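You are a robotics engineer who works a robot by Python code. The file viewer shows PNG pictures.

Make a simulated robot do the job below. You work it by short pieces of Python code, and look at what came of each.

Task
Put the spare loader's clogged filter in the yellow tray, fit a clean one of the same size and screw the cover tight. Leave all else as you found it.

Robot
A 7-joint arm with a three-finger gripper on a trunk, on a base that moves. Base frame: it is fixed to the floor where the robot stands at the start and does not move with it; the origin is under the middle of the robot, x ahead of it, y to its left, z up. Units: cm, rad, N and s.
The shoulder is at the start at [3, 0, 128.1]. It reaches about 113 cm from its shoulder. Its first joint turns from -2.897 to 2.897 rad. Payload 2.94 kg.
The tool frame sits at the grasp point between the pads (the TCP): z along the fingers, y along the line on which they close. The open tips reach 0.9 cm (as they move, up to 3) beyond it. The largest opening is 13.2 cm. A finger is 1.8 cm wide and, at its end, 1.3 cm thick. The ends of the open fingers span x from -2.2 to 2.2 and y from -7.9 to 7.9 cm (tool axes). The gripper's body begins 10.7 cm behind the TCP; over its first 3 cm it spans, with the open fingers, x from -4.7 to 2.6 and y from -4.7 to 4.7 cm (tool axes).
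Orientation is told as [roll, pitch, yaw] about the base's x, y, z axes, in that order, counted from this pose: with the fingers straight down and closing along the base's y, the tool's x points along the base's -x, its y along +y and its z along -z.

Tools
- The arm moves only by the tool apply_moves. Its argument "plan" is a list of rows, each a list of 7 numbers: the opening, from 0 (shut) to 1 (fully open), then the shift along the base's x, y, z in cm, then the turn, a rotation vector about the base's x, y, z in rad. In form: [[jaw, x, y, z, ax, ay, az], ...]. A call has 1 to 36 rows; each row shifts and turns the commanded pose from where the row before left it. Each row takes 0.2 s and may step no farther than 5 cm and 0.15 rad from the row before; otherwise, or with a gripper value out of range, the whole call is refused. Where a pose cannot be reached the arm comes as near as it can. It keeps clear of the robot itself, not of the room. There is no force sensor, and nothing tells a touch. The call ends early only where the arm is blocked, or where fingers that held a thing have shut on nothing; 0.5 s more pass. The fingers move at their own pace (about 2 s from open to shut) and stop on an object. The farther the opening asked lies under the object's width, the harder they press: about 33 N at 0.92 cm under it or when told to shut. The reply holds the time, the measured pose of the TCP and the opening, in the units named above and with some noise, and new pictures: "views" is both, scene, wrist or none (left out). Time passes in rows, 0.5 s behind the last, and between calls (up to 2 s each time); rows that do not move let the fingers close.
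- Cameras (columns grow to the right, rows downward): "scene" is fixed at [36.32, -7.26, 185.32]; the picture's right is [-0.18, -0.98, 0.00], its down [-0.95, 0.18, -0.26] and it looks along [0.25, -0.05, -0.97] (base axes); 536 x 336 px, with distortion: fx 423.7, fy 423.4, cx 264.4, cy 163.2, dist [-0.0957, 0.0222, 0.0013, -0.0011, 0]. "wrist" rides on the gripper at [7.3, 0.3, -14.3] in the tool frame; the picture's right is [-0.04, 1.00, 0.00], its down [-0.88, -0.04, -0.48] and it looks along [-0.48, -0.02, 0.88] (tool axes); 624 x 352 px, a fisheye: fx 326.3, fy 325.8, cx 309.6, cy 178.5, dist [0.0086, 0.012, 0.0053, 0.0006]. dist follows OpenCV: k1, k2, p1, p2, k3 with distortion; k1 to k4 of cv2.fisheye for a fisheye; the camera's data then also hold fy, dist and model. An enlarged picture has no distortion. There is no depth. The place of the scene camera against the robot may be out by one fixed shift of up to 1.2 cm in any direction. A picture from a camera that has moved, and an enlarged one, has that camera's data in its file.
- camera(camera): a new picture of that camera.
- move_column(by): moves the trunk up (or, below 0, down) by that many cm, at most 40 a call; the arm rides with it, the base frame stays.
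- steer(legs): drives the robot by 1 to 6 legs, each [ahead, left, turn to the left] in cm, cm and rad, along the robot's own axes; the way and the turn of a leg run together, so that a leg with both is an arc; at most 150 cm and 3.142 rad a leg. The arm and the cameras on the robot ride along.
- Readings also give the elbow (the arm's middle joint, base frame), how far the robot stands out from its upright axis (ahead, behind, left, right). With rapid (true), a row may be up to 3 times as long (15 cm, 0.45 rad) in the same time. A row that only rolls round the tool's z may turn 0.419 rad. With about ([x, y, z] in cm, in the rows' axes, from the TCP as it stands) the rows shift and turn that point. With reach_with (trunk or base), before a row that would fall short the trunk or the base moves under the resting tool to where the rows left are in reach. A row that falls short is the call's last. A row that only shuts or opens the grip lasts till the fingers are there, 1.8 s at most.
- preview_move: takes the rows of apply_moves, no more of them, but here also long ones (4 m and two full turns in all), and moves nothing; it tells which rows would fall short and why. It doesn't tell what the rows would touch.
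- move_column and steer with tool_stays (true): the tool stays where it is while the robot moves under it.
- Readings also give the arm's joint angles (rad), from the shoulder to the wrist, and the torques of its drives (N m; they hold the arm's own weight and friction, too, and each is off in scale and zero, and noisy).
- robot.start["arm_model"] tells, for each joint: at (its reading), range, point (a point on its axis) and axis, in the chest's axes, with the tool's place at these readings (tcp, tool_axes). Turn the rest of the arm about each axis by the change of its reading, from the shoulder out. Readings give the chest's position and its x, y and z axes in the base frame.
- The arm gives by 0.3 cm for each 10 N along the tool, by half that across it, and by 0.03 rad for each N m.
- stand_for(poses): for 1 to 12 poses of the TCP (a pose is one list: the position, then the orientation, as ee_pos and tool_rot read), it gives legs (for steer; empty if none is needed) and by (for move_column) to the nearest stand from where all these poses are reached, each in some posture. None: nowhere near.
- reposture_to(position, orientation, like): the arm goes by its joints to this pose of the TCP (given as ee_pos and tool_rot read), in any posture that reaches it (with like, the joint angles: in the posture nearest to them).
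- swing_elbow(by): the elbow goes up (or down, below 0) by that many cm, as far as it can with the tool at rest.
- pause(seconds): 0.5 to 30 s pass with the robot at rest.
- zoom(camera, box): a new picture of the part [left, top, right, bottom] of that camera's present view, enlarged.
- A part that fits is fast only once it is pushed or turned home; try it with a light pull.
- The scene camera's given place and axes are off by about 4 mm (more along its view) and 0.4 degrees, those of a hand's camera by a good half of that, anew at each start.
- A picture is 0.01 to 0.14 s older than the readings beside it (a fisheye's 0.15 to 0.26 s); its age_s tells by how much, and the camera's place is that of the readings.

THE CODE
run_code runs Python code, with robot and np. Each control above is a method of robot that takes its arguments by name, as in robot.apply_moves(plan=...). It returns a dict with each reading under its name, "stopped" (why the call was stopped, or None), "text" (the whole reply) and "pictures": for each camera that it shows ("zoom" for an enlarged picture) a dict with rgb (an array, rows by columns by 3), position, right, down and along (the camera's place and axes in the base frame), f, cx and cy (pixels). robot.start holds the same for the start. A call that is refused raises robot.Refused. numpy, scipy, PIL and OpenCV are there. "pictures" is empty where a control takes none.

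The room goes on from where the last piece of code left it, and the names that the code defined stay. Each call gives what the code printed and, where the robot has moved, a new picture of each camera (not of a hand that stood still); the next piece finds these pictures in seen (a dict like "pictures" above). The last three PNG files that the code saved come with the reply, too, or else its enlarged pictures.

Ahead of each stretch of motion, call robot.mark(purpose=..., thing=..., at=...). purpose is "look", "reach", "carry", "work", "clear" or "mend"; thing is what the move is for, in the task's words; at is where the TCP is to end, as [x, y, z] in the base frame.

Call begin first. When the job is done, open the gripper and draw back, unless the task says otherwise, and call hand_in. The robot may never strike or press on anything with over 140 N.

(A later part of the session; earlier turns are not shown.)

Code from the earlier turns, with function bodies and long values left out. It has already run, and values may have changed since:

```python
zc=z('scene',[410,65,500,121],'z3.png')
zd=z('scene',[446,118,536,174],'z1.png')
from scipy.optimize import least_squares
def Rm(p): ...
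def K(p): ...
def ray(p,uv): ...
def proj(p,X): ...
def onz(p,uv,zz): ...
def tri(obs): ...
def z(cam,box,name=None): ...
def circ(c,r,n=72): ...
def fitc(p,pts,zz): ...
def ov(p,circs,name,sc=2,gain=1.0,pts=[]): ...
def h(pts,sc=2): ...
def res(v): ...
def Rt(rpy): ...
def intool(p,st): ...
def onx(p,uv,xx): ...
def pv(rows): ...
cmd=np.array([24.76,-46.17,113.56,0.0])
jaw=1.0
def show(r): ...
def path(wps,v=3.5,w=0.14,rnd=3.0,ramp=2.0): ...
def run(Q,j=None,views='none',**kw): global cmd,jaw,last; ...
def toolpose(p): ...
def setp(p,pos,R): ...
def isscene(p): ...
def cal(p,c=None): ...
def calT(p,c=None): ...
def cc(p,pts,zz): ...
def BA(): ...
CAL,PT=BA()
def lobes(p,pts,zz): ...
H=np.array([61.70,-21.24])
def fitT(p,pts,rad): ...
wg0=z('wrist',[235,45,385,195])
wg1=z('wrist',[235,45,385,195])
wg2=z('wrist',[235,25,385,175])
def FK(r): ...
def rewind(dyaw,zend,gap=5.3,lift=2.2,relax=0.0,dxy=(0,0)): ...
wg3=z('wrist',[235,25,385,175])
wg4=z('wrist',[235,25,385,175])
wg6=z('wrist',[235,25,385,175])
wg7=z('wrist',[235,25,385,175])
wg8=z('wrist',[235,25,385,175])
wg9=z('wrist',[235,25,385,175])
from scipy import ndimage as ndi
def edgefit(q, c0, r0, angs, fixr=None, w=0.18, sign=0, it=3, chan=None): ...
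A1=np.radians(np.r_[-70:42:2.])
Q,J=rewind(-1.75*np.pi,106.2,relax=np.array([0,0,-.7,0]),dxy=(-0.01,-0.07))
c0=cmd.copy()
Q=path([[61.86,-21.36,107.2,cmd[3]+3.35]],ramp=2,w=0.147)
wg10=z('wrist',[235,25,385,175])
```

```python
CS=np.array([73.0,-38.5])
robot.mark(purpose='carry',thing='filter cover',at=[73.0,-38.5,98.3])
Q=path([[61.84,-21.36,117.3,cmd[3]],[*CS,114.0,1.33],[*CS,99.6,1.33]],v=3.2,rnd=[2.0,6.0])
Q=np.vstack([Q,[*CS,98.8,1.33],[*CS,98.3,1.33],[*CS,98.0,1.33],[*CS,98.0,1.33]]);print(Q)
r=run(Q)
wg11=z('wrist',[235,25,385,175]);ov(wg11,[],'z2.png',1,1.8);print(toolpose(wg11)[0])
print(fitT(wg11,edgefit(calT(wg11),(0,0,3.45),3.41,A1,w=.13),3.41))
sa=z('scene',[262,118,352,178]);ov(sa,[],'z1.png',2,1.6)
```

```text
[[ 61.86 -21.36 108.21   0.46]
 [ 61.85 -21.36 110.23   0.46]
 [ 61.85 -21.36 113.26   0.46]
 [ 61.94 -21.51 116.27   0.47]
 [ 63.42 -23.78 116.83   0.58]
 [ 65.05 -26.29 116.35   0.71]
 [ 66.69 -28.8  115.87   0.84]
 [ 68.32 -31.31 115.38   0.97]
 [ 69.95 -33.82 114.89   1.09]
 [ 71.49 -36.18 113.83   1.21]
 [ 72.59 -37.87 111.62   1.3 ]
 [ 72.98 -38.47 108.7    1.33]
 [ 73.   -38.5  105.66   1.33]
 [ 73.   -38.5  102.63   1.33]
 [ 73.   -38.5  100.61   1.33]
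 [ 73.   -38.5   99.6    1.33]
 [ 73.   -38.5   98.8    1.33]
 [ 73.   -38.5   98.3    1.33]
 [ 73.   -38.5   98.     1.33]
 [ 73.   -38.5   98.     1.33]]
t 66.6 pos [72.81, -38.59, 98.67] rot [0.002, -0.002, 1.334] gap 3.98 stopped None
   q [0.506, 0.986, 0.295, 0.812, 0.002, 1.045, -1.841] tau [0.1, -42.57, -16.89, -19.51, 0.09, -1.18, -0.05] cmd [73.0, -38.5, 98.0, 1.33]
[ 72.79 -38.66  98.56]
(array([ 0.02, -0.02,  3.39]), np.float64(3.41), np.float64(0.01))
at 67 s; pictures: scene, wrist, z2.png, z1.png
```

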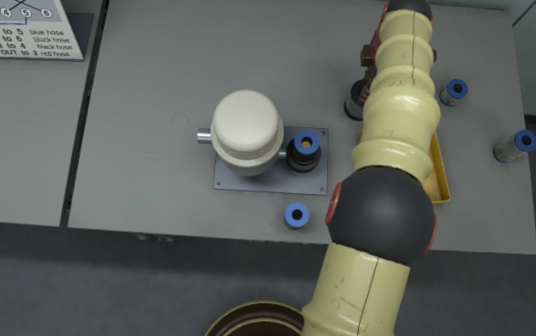

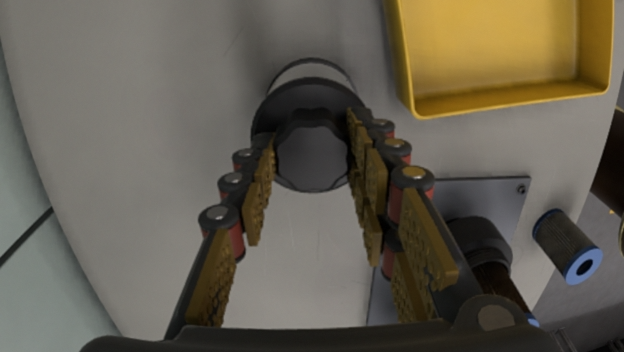

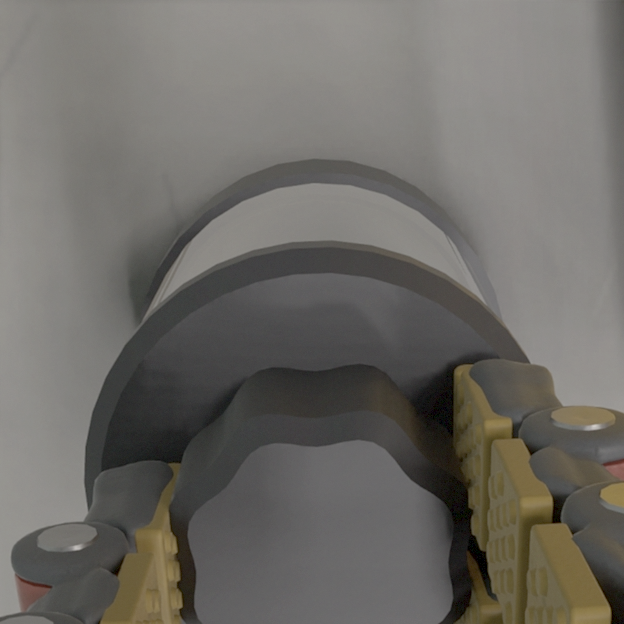

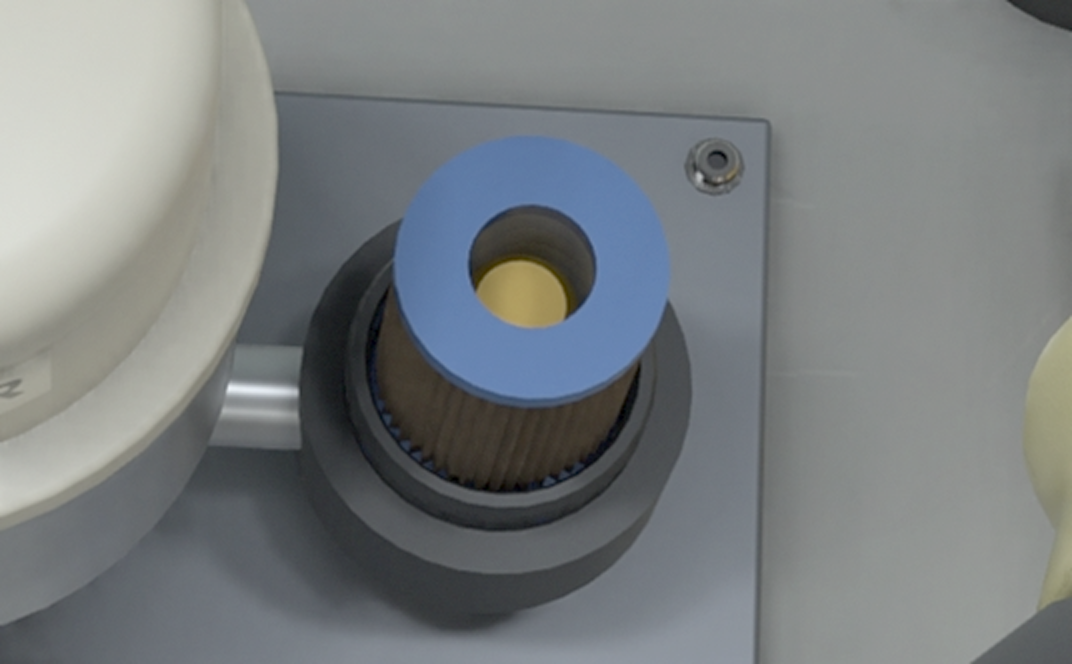

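```python
blue=lambda a:a[...,2]-a[...,0]
AF=np.radians(np.r_[0:360:4.])
def axisz(q,pts,xy):
    f=lambda zz:fitc(q,pts,zz[0])[0][:2]-xy
    zz=least_squares(f,[98.]).x[0];return fitc(q,pts,zz)
q=cal(sa)
top=h([(394,265),(531,136),(669,265),(531,397),(435,172),(629,172)])
print('old top',axisz(q,top,H));print('hole',axisz(q,h([(469,266),(533,205),(597,266),(533,327)]),H))
print('post',axisz(q,h([(477,292),(490,270),(521,260),(552,272),(567,305)]),H))
print('neck outer',axisz(q,h([(346,360),(362,430),(410,483),(500,507),(590,478),(640,420),(654,360),(365,290)]),H))
print('neck inner',axisz(q,h([(369,360),(385,420),(430,469),(500,491),(580,468),(625,420)]),H))
print('base top',axisz(q,h([(300,390),(330,490),(410,555),(495,573),(590,549),(665,480),(691,390),(680,325),(340,270),(390,224)]),H))
sb=z('scene',[252,188,342,244]);qb=cal(sb)
print('B top',fitc(qb,edgefit(qb,PT['Btop'],2.64,AF,chan=blue),PT['Btop'][2]))
print('C top',fitc(cal(zc),[(219,135),(275,86),(341,148),(285,196)],PT['Ctop'][2]))
print('D top',fitc(cal(zd),[(410,120),(463,73),(485,198),(425,165),(510,88)],PT['Dtop'][2]))
wo=z('wrist',[440,195,610,340]);ov(cal(wo),[((*H,93.4),4.05)],'z1.png',2,1.5)
sc_=z('scene',[325,70,405,130]);ov(cal(sc_),[((72.8,-38.62,86.3),3.75)],'z2.png',2,1.5)
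```

```text
old top (array([ 61.7 , -21.24, 101.03]), np.float64(2.641), np.float64(0.04))
hole (array([ 61.7 , -21.25, 101.  ]), np.float64(1.229), np.float64(0.0))
post (array([ 61.7 , -21.25,  98.6 ]), np.float64(0.901), np.float64(0.01))
neck outer (array([ 61.74, -21.17,  94.57]), np.float64(3.144), np.float64(0.06))
neck inner (array([ 61.69, -21.25,  94.62]), np.float64(2.751), np.float64(0.02))
base top (array([ 61.71, -21.22,  92.97]), np.float64(4.085), np.float64(0.07))
B top (array([ 47.86, -16.73,  94.04]), np.float64(2.647), np.float64(0.01))
C top (array([ 71.26, -62.91,  91.75]), np.float64(2.645), np.float64(0.02))
D top (array([ 54.05, -72.42,  96.49]), np.float64(2.673), np.float64(0.03))
at 67 s; pictures: z1.png, z2.png
```

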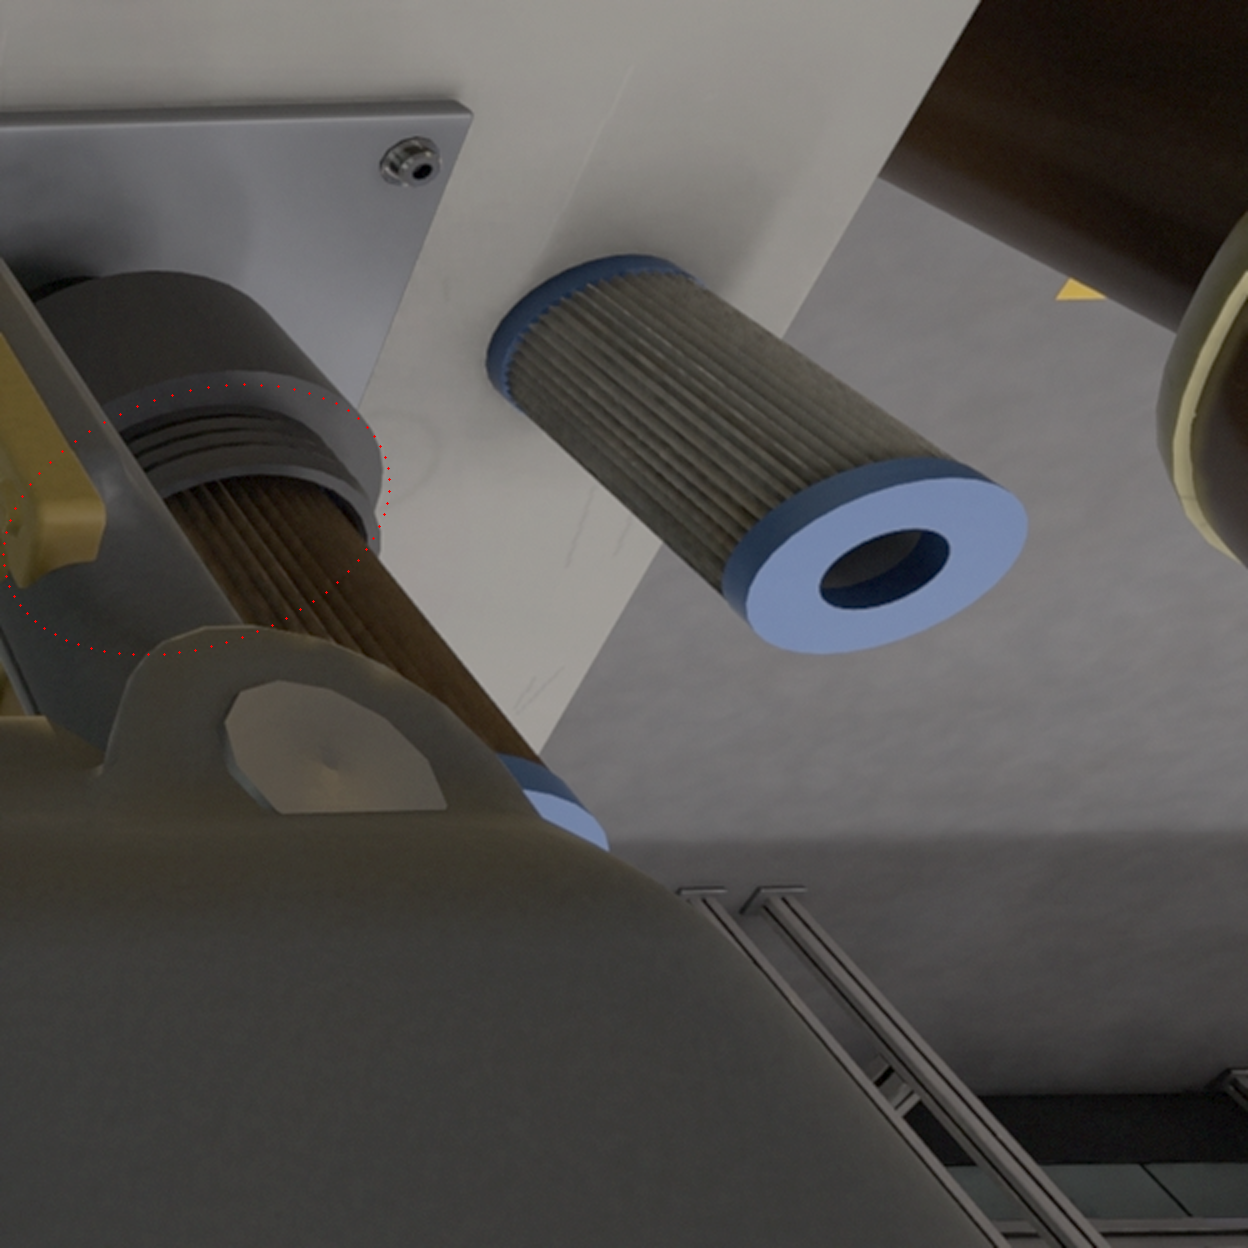

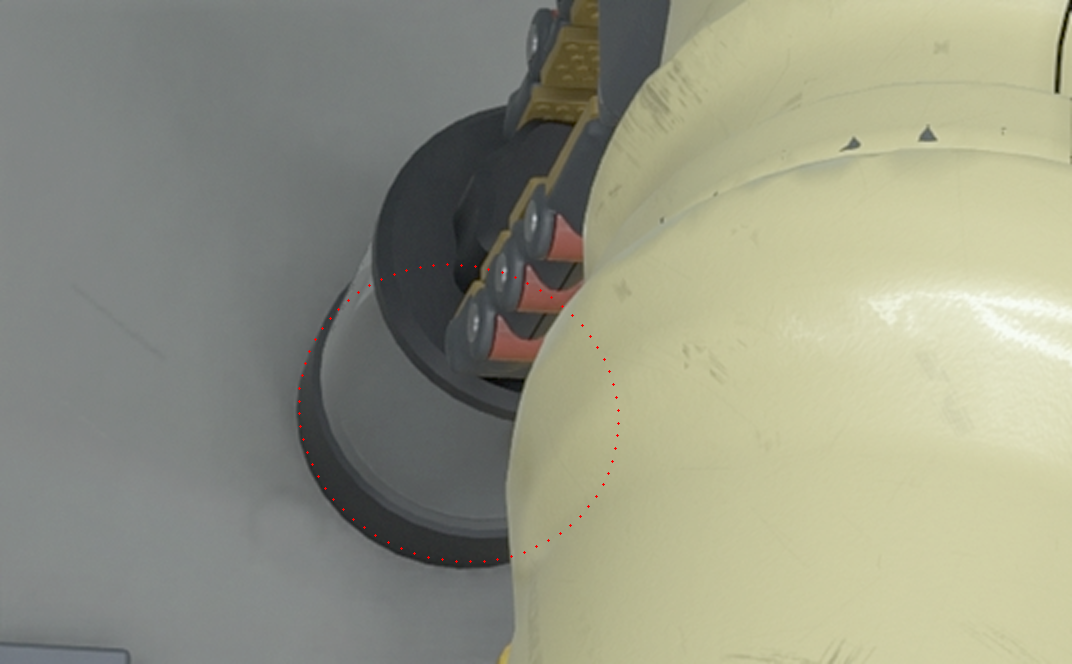

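```python
COVER_CMD=cmd.copy()
robot.mark(purpose='clear',thing='filter cover',at=[72.8,-38.6,103])
r=run([cmd+[0,0,0.2,0],cmd+[0,0,0.2,0]],[jaw,7.3/13.2])
robot.mark(purpose='reach',thing='clogged filter',at=[61.7,-21.24,101.7])
HC=np.array([61.85,-21.35])
Q=path([[*CS,106.5,1.33],[*HC,106.5,1.33],[*HC,101.45,1.33]],v=3.0,rnd=[4,2.0])
r=run(np.vstack([Q,Q[-1]]))
wf0=z('wrist',[235,55,385,205]);print(toolpose(wf0)[0])
pts=edgefit(calT(wf0),(0,0,.7),2.643,AF,w=.4,chan=blue,sign=-1);c=fitT(wf0,pts,2.643);print(c,len(pts))
ov(calT(wf0),[(c[0],c[1]),(c[0],1.23)],'z1.png',2,1.5)
```

```text
t 68.6 pos [72.84, -38.45, 98.49] rot [0.004, -0.002, 1.334] gap 7.3 stopped None
   q [0.504, 0.981, 0.297, 0.817, 0.002, 1.044, -1.84] tau [0.78, -45.53, -17.37, -19.69, 0.04, -0.26, 0.02] cmd [73.0, -38.5, 98.2, 1.33]
t 72.3 pos [61.76, -21.22, 101.68] rot [0.004, -0.002, 1.334] gap 7.3 stopped None
   q [0.349, 0.454, 0.557, 1.389, 0.002, 0.74, -1.686] tau [0.76, -33.76, -15.81, -17.09, 0.15, -0.46, -0.04] cmd [61.85, -21.35, 101.45, 1.33]
[ 61.8  -21.22 101.52]
(array([-0.  , -0.07,  0.71]), np.float64(2.643), np.float64(0.01)) 78
at 72 s; pictures: scene, wrist, z1.png
```

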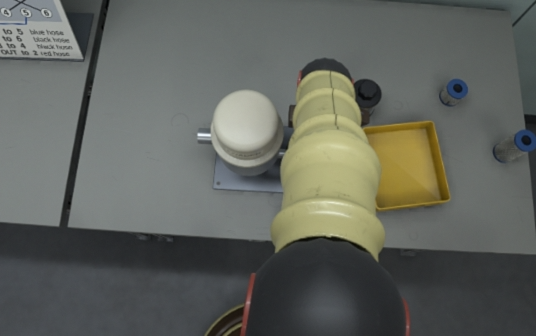

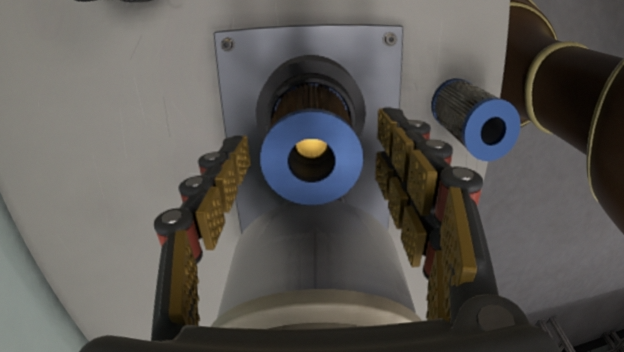

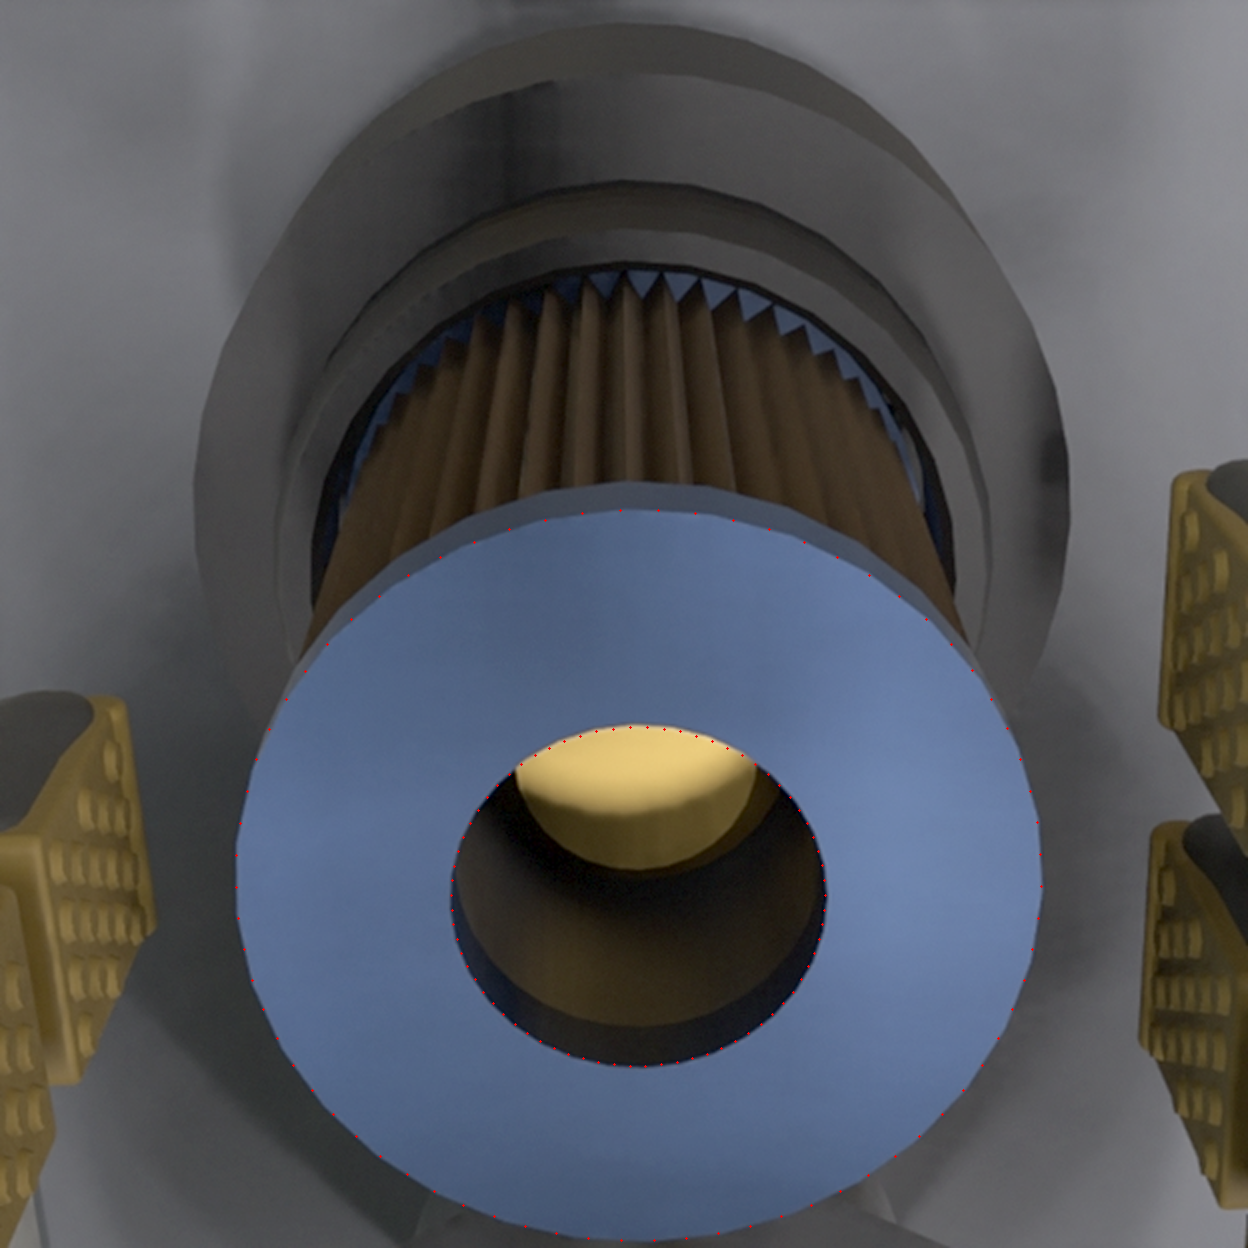

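```python
robot.mark(purpose='work',thing='clogged filter',at=[61.7,-21.24,104])
c0=cmd+[0.04,0,-0.1,0]
r=run([c0,c0,c0+[0,0,.3,0],c0+[0,0,.8,0],c0+[0,0,1.5,0],c0+[0,0,2.2,0]],[jaw]+[4.45/13.2]*5)
wf1=z('wrist',[235,55,385,205]);print(toolpose(wf1)[0])
pts=edgefit(calT(wf1),(0,0,.7),2.643,AF,w=.4,chan=blue,sign=-1);c=fitT(wf1,pts,2.643);print(c,len(pts))
ov(calT(wf1),[(c[0],c[1]),(c[0],1.23)],'z1.png',1,1.5)
```

```text
t 74.4 pos [61.65, -21.34, 103.92] rot [-0.006, -0.002, 1.333] gap 5.21 stopped None
   q [0.351, 0.421, 0.548, 1.403, 0.003, 0.761, -1.686] tau [-0.35, -32.66, -15.29, -16.02, 0.34, 0.01, 0.15] cmd [61.89, -21.35, 103.55, 1.33]
[ 61.73 -21.32 103.69]
(array([-0.14,  0.05,  0.56]), np.float64(2.643), np.float64(0.01)) 71
at 74 s; pictures: scene, wrist, z1.png
```

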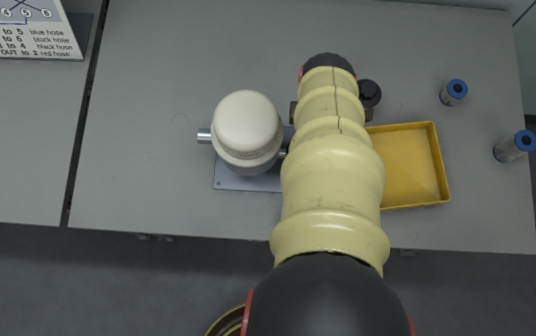

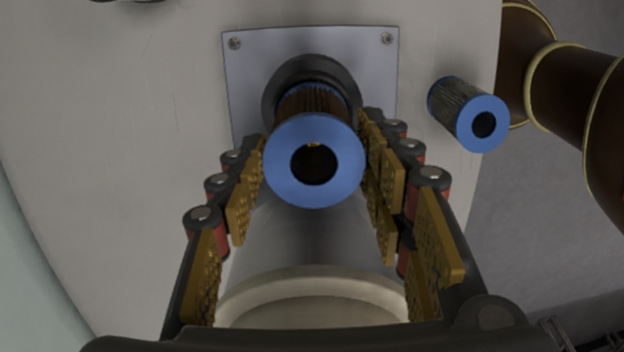

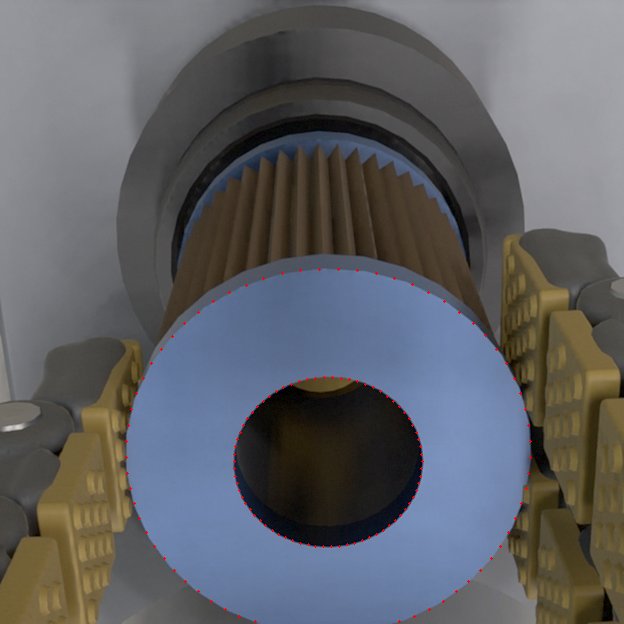

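```python
TR=np.array([55.2,-44.5])
robot.mark(purpose='carry',thing='clogged filter',at=[55.1,-44.4,94.9])
Q=path([[*cmd[:2],110.3,1.33],[*TR,105.5,1.33],[*TR,95.8,1.33]],v=3.2,rnd=[2.5,6.0])
Q=np.vstack([Q,[*TR,95.1,1.33],[*TR,94.7,1.33],[*TR,94.5,1.33],[*TR,94.5,1.33]]);print(Q[:8])
r=run(Q)
wf2=z('wrist',[235,55,385,205]);print(toolpose(wf2)[0])
pts=edgefit(calT(wf2),(0,0,.7),2.643,AF,w=.4,chan=blue,sign=-1);c=fitT(wf2,pts,2.643);print(c,len(pts))
ov(calT(wf2),[(c[0],c[1]),(c[0],1.23)],'z1.png',1,1.5)
sa2=z('scene',[262,118,352,178]);ov(cal(sa2),[((*H,98.6),.9),((*H,94.6),2.75)],'z2.png',2,1.6)
```

```text
[[ 61.89 -21.35 104.61   1.33]
 [ 61.89 -21.35 106.74   1.33]
 [ 61.67 -22.11 109.67   1.33]
 [ 60.81 -25.1  109.52   1.33]
 [ 59.94 -28.11 108.9    1.33]
 [ 59.07 -31.11 108.28   1.33]
 [ 58.2  -34.12 107.65   1.33]
 [ 57.33 -37.12 107.03   1.33]]
t 78.1 pos [55.06, -44.48, 94.86] rot [0.005, 0.0, 1.334] gap 5.21 stopped None
   q [0.709, 0.693, 0.513, 1.18, 0.0, 0.756, -2.042] tau [1.04, -35.48, -15.42, -15.69, 0.28, -0.76, -0.03] cmd [55.2, -44.5, 94.5, 1.33]
[ 54.95 -44.35  95.  ]
(array([-0.13,  0.05,  0.56]), np.float64(2.643), np.float64(0.01)) 71
at 78 s; pictures: scene, wrist, z1.png, z2.png
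```

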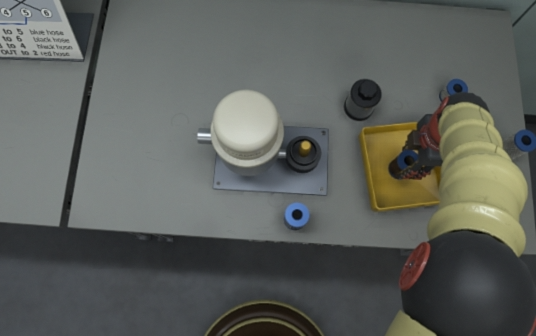

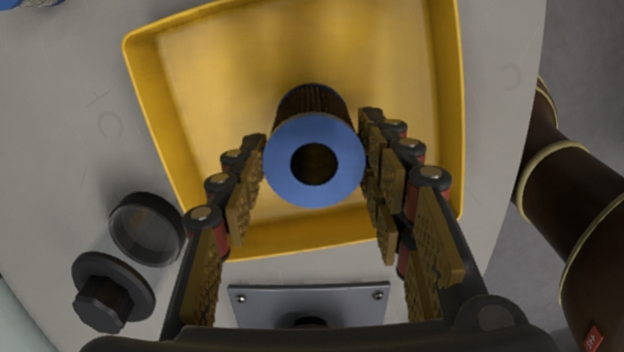

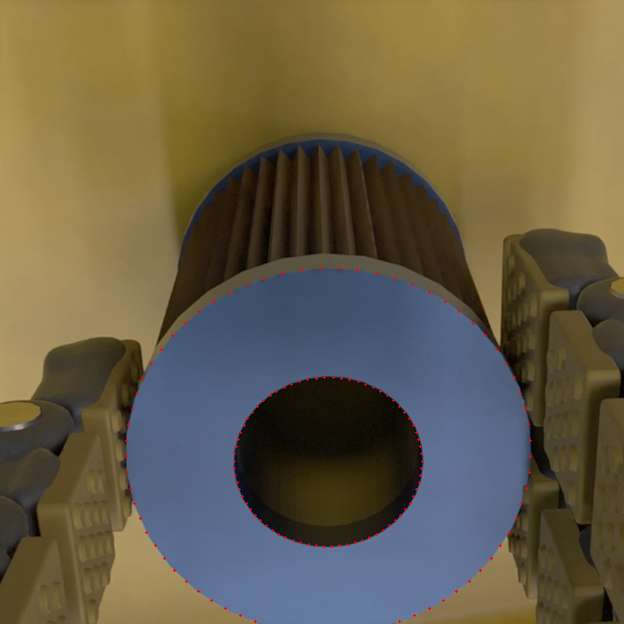

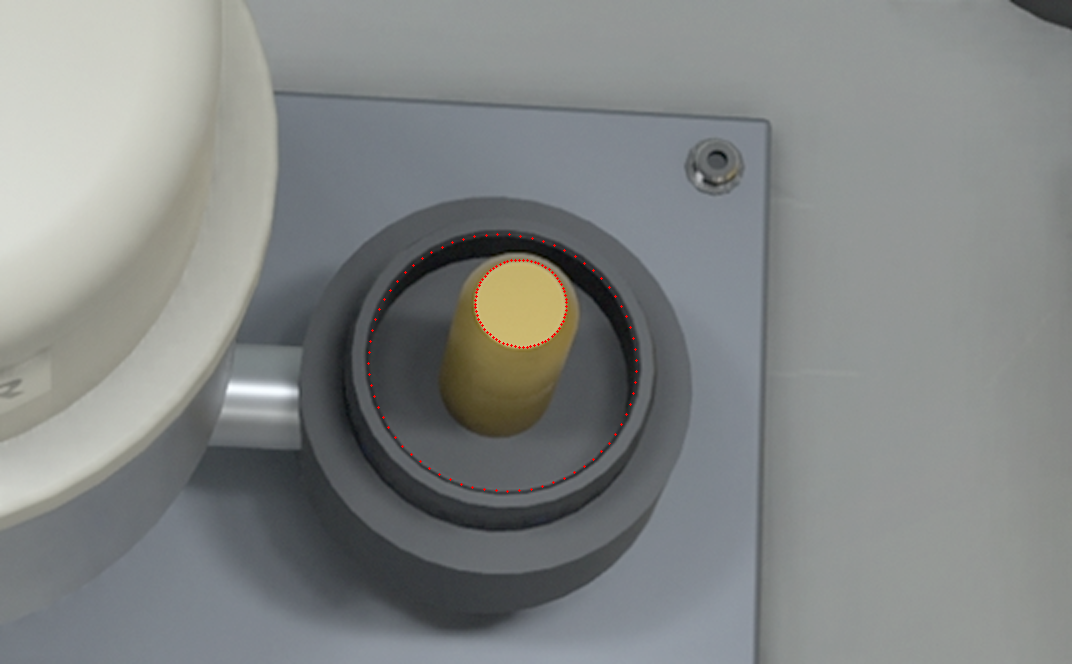

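```python
robot.mark(purpose='clear',thing='clogged filter',at=[55.1,-44.4,99.5])
r=run([cmd.copy()],7.3/13.2)
robot.mark(purpose='reach',thing='clean filter',at=[47.86,-16.73,94.65])
BC=np.array([48.02,-16.83])
Q=path([[*TR,100.3,1.33],[*BC,100.0,1.33],[*BC,94.4,1.33]],v=3.2,rnd=[2.5,2.0])
r=run(np.vstack([Q,Q[-1]]))
wf3=z('wrist',[235,55,385,205]);print(toolpose(wf3)[0])
pts=edgefit(calT(wf3),(0,0,.7),2.643,AF,w=.4,chan=blue,sign=-1);c=fitT(wf3,pts,2.643);print(c,len(pts))
ov(calT(wf3),[(c[0],c[1]),(c[0],1.23),(c[0]+[0,0,8],c[1])],'z1.png',1,1.5)
s3=z('scene',[355,115,455,215]);ov(s3,[],'z2.png',1,1.2)
```

```text
t 79.1 pos [54.98, -44.36, 94.7] rot [-0.003, -0.002, 1.333] gap 7.32 stopped None
   q [0.71, 0.689, 0.518, 1.185, 0.005, 0.742, -2.049] tau [0.47, -38.87, -16.66, -17.08, 0.27, -0.33, -0.02] cmd [55.2, -44.5, 94.5, 1.33]
t 82.5 pos [47.9, -16.77, 94.76] rot [0.002, -0.004, 1.336] gap 7.32 stopped None
   q [0.361, 0.262, 0.754, 1.707, 0.005, 0.417, -1.7] tau [-0.02, -26.61, -13.66, -12.23, 0.0, -0.25, 0.06] cmd [48.02, -16.83, 94.4, 1.33]
[ 47.98 -16.84  94.66]
(array([-0.18, -0.02,  0.76]), np.float64(2.643), np.float64(0.01)) 74
at 83 s; pictures: scene, wrist, z1.png, z2.png
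```

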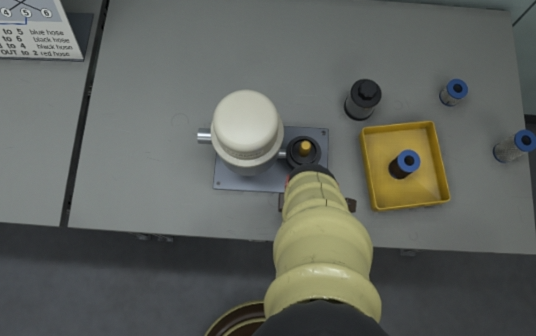

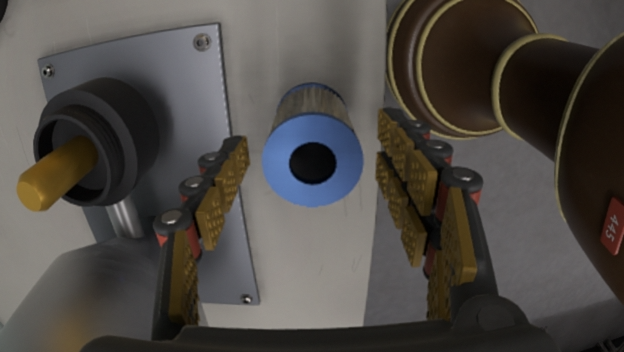

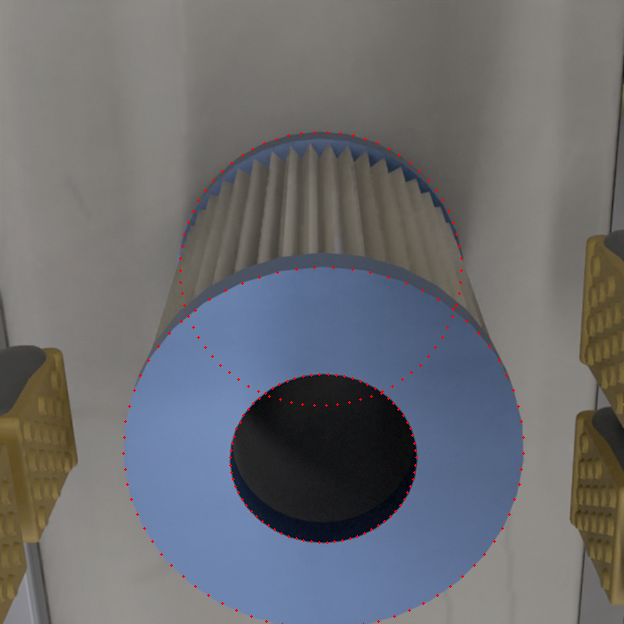

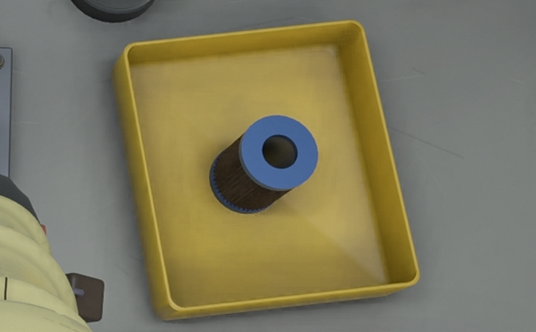

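```python
c0=cmd+[0.03,0.14,-0.15,0]
r=run([c0,c0],[jaw,4.45/13.2])
robot.mark(purpose='carry',thing='clean filter',at=[61.7,-21.24,101.6])
Q=path([[*cmd[:2],109.6,1.33],[61.87,-21.35,109.6,1.33],[61.87,-21.35,107.8,1.33]],v=3.0,rnd=[7,1.5])
r=run(np.vstack([Q,Q[-1]]))
wf4=z('wrist',[235,55,385,205]);print(toolpose(wf4)[0])
pts=edgefit(calT(wf4),(0,0,.7),2.643,AF,w=.4,chan=blue,sign=-1);c=fitT(wf4,pts,2.643);print(c,len(pts))
ov(calT(wf4),[(c[0],c[1]),(c[0],1.23),(c[0]+[0,0,8],c[1])],'z1.png',1,1.5)
wf5=z('wrist',[260,25,360,125]);zt_=toolpose(wf5)[0][2]
ov(calT(wf5),[((0,0,zt_-93),4.085),((0,0,zt_-94.6),2.75),((0,0,zt_-98.6),.9),((0,0,c[0][2]+8),2.643)],'z2.png',2,1.8)
```

```text
t 83.8 pos [47.85, -16.7, 94.57] rot [0.003, -0.004, 1.336] gap 5.12 stopped None
   q [0.358, 0.265, 0.757, 1.707, 0.005, 0.414, -1.696] tau [0.31, -26.25, -13.81, -10.78, 0.32, -0.26, -0.02] cmd [48.05, -16.69, 94.25, 1.33]
t 86.8 pos [61.66, -21.54, 108.1] rot [0.003, -0.004, 1.336] gap 5.12 stopped None
   q [0.353, 0.38, 0.508, 1.408, 0.003, 0.841, -1.689] tau [-0.38, -32.47, -15.85, -18.6, 0.09, -0.26, 0.09] cmd [61.87, -21.35, 107.8, 1.33]
[ 61.63 -21.53 108.14]
(array([ 0.02, -0.  ,  0.49]), np.float64(2.643), np.float64(0.01)) 68
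at 87 s; pictures: scene, wrist, z1.png, z2.png
```

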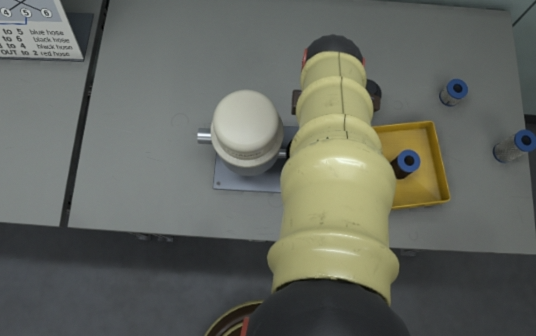

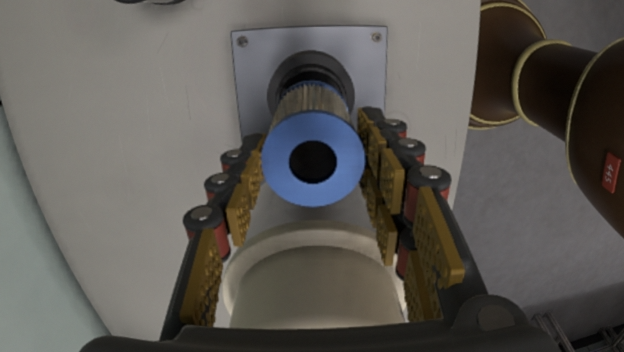

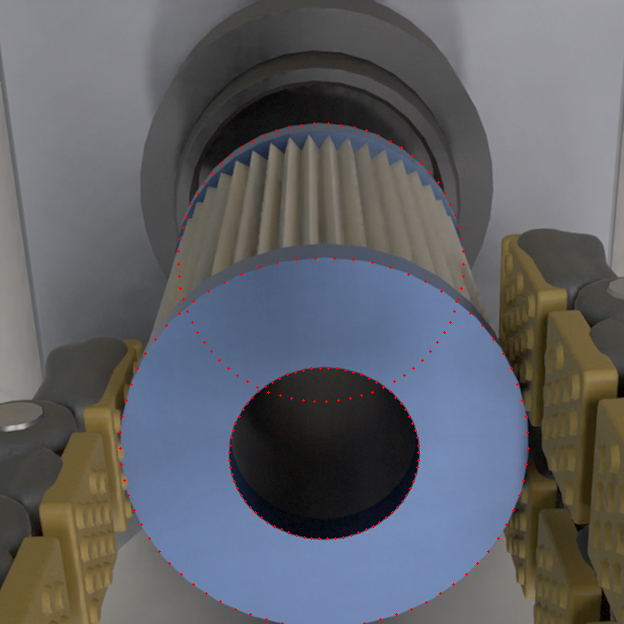

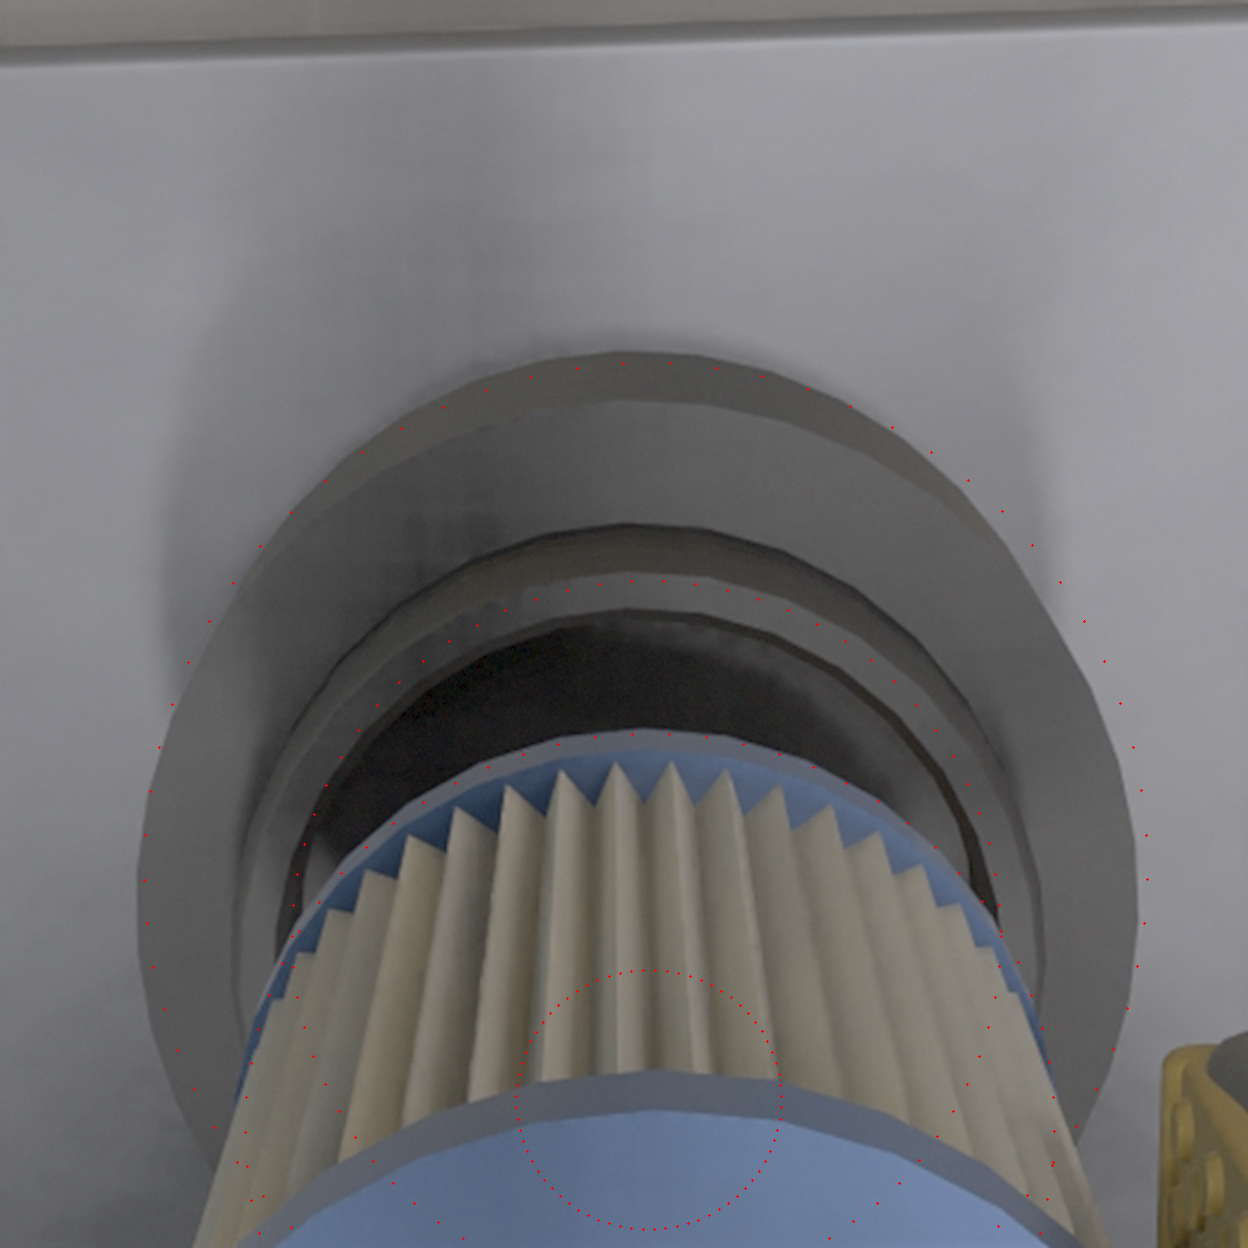

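```python
A2=np.radians(np.r_[-110:111:2.])
def baseoff(p,ztcp,x0=0,y0=0):
    q=calT(p);pts=edgefit(q,(x0,y0,ztcp-93.0),4.085,np.radians(np.r_[-115:-45:2.,46:116:2.,-40:41:4]),w=.2)
    return fitc(q,pts,ztcp-93.0)
print(baseoff(wf5,108.12,-.28,-.07),baseoff(wf0,101.65),baseoff(wf1,103.8))
c0=cmd+[0.1,0.27,-0.7,0]
r=run([c0,c0])
wf6=z('wrist',[260,25,360,125]);zt_=toolpose(wf6)[0][2];print(toolpose(wf6)[0]);print(baseoff(wf6,cmd[2]+.28))
ov(calT(wf6),[((0,0,zt_-93),4.085),((0,0,zt_-94.6),2.75),((0,0,zt_-98.6),.9),((0,0,c[0][2]+8),2.643)],'z2.png',2,1.8)
```

```text
(array([-0.27, -0.08, 15.12]), np.float64(4.094), np.float64(0.01)) (array([ 0.01, -0.1 ,  8.65]), np.float64(4.08), np.float64(0.01)) (array([-0.15, -0.01, 10.8 ]), np.float64(4.113), np.float64(0.01))
t 87.5 pos [61.8, -21.01, 107.47] rot [0.003, -0.004, 1.336] gap 5.12 stopped None
   q [0.347, 0.389, 0.513, 1.408, 0.003, 0.831, -1.682] tau [-0.13, -32.41, -16.45, -18.03, 0.37, -0.41, 0.05] cmd [61.97, -21.08, 107.1, 1.33]
[ 61.69 -21.18 107.38]
(array([ 0.12, -0.07, 14.38]), np.float64(4.102), np.float64(0.01))
at 88 s; pictures: scene, wrist, z2.png
```

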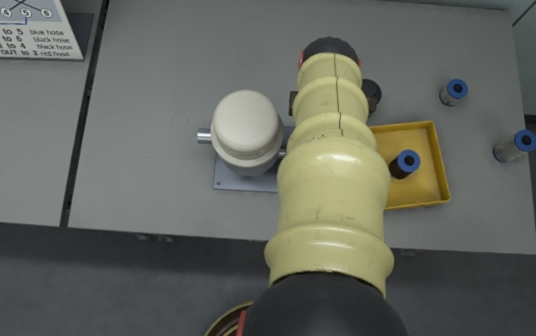

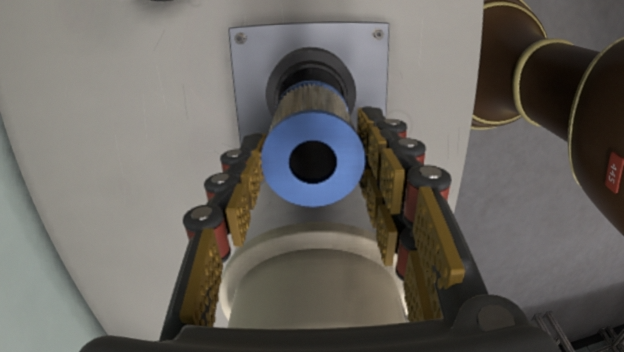

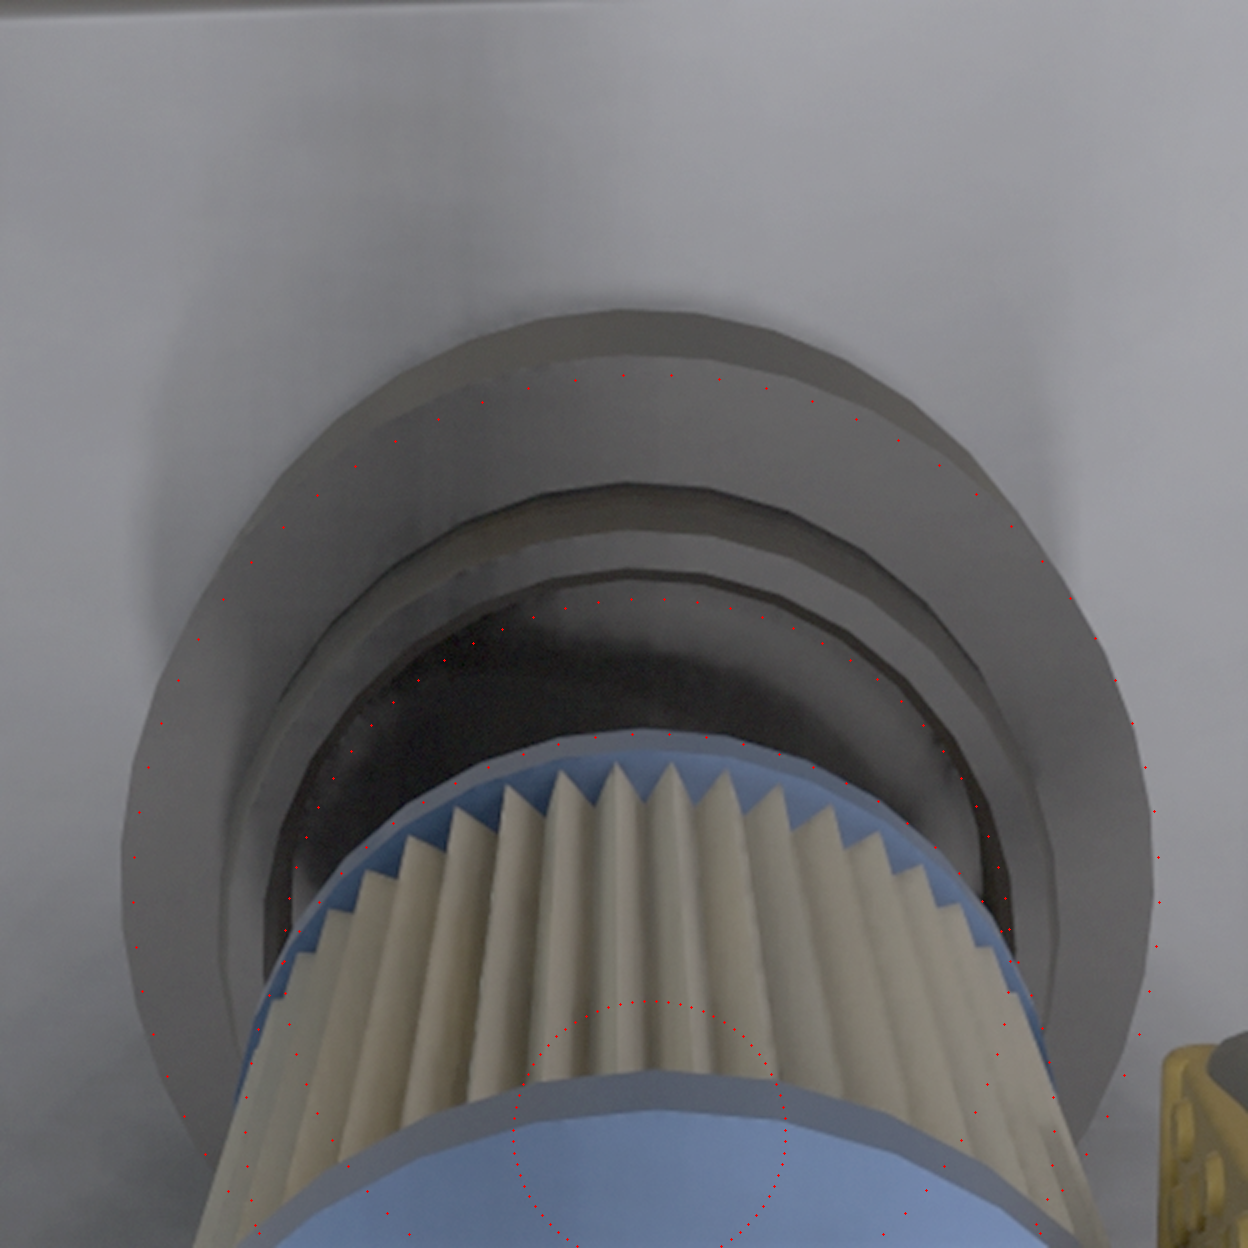

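```python
robot.mark(purpose='work',thing='clean filter',at=[61.7,-21.24,101.5])
xy=cmd[:2]+[0.03,-0.09]
r=run([[*xy,zz,1.33] for zz in (106.8,106.3,105.6)])
if r['ee_pos'][2]-cmd[2]<0.6 and not r['stopped']:
    xy=xy+[-0.03,-0.08]
    r=run([[*xy,zz,1.33] for zz in (104.7,103.7,103.0,102.4,101.9)])
    if r['ee_pos'][2]-cmd[2]<0.6 and not r['stopped']:
        r=run([[*xy,zz,1.33] for zz in (101.4,101.0,100.6,100.6)])
wf7=z('wrist',[235,55,385,205]);print(toolpose(wf7)[0])
pts=edgefit(calT(wf7),(0,0,.6),2.643,AF,w=.4,chan=blue,sign=-1);c=fitT(wf7,pts,2.643);print(c,len(pts))
ov(calT(wf7),[(c[0],c[1]),(c[0],1.23)],'z1.png',2,1.5)
```

```text
t 88.5 pos [61.94, -21.19, 105.79] rot [0.007, -0.002, 1.337] gap 5.12 stopped None
   q [0.347, 0.408, 0.524, 1.401, 0.003, 0.81, -1.684] tau [-0.35, -33.48, -16.08, -18.01, 0.21, -0.73, 0.11] cmd [62.0, -21.17, 105.6, 1.33]
t 89.9 pos [61.86, -21.1, 102.19] rot [0.004, -0.002, 1.335] gap 5.12 stopped None
   q [0.347, 0.452, 0.548, 1.391, 0.003, 0.749, -1.684] tau [0.48, -35.8, -15.96, -18.2, 0.52, -1.47, -0.09] cmd [61.97, -21.25, 101.9, 1.33]
t 90.8 pos [61.79, -21.25, 101.54] rot [-0.001, -0.003, 1.335] gap 5.12 stopped None
   q [0.349, 0.464, 0.552, 1.384, 0.005, 0.738, -1.688] tau [-0.19, -26.89, -12.61, -13.1, 0.28, -1.25, 0.13] cmd [61.97, -21.25, 100.6, 1.33]
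[ 61.72 -21.27 101.51]
(array([ 0.02, -0.01,  0.49]), np.float64(2.643), np.float64(0.01)) 71
at 91 s; pictures: scene, wrist, z1.png
```

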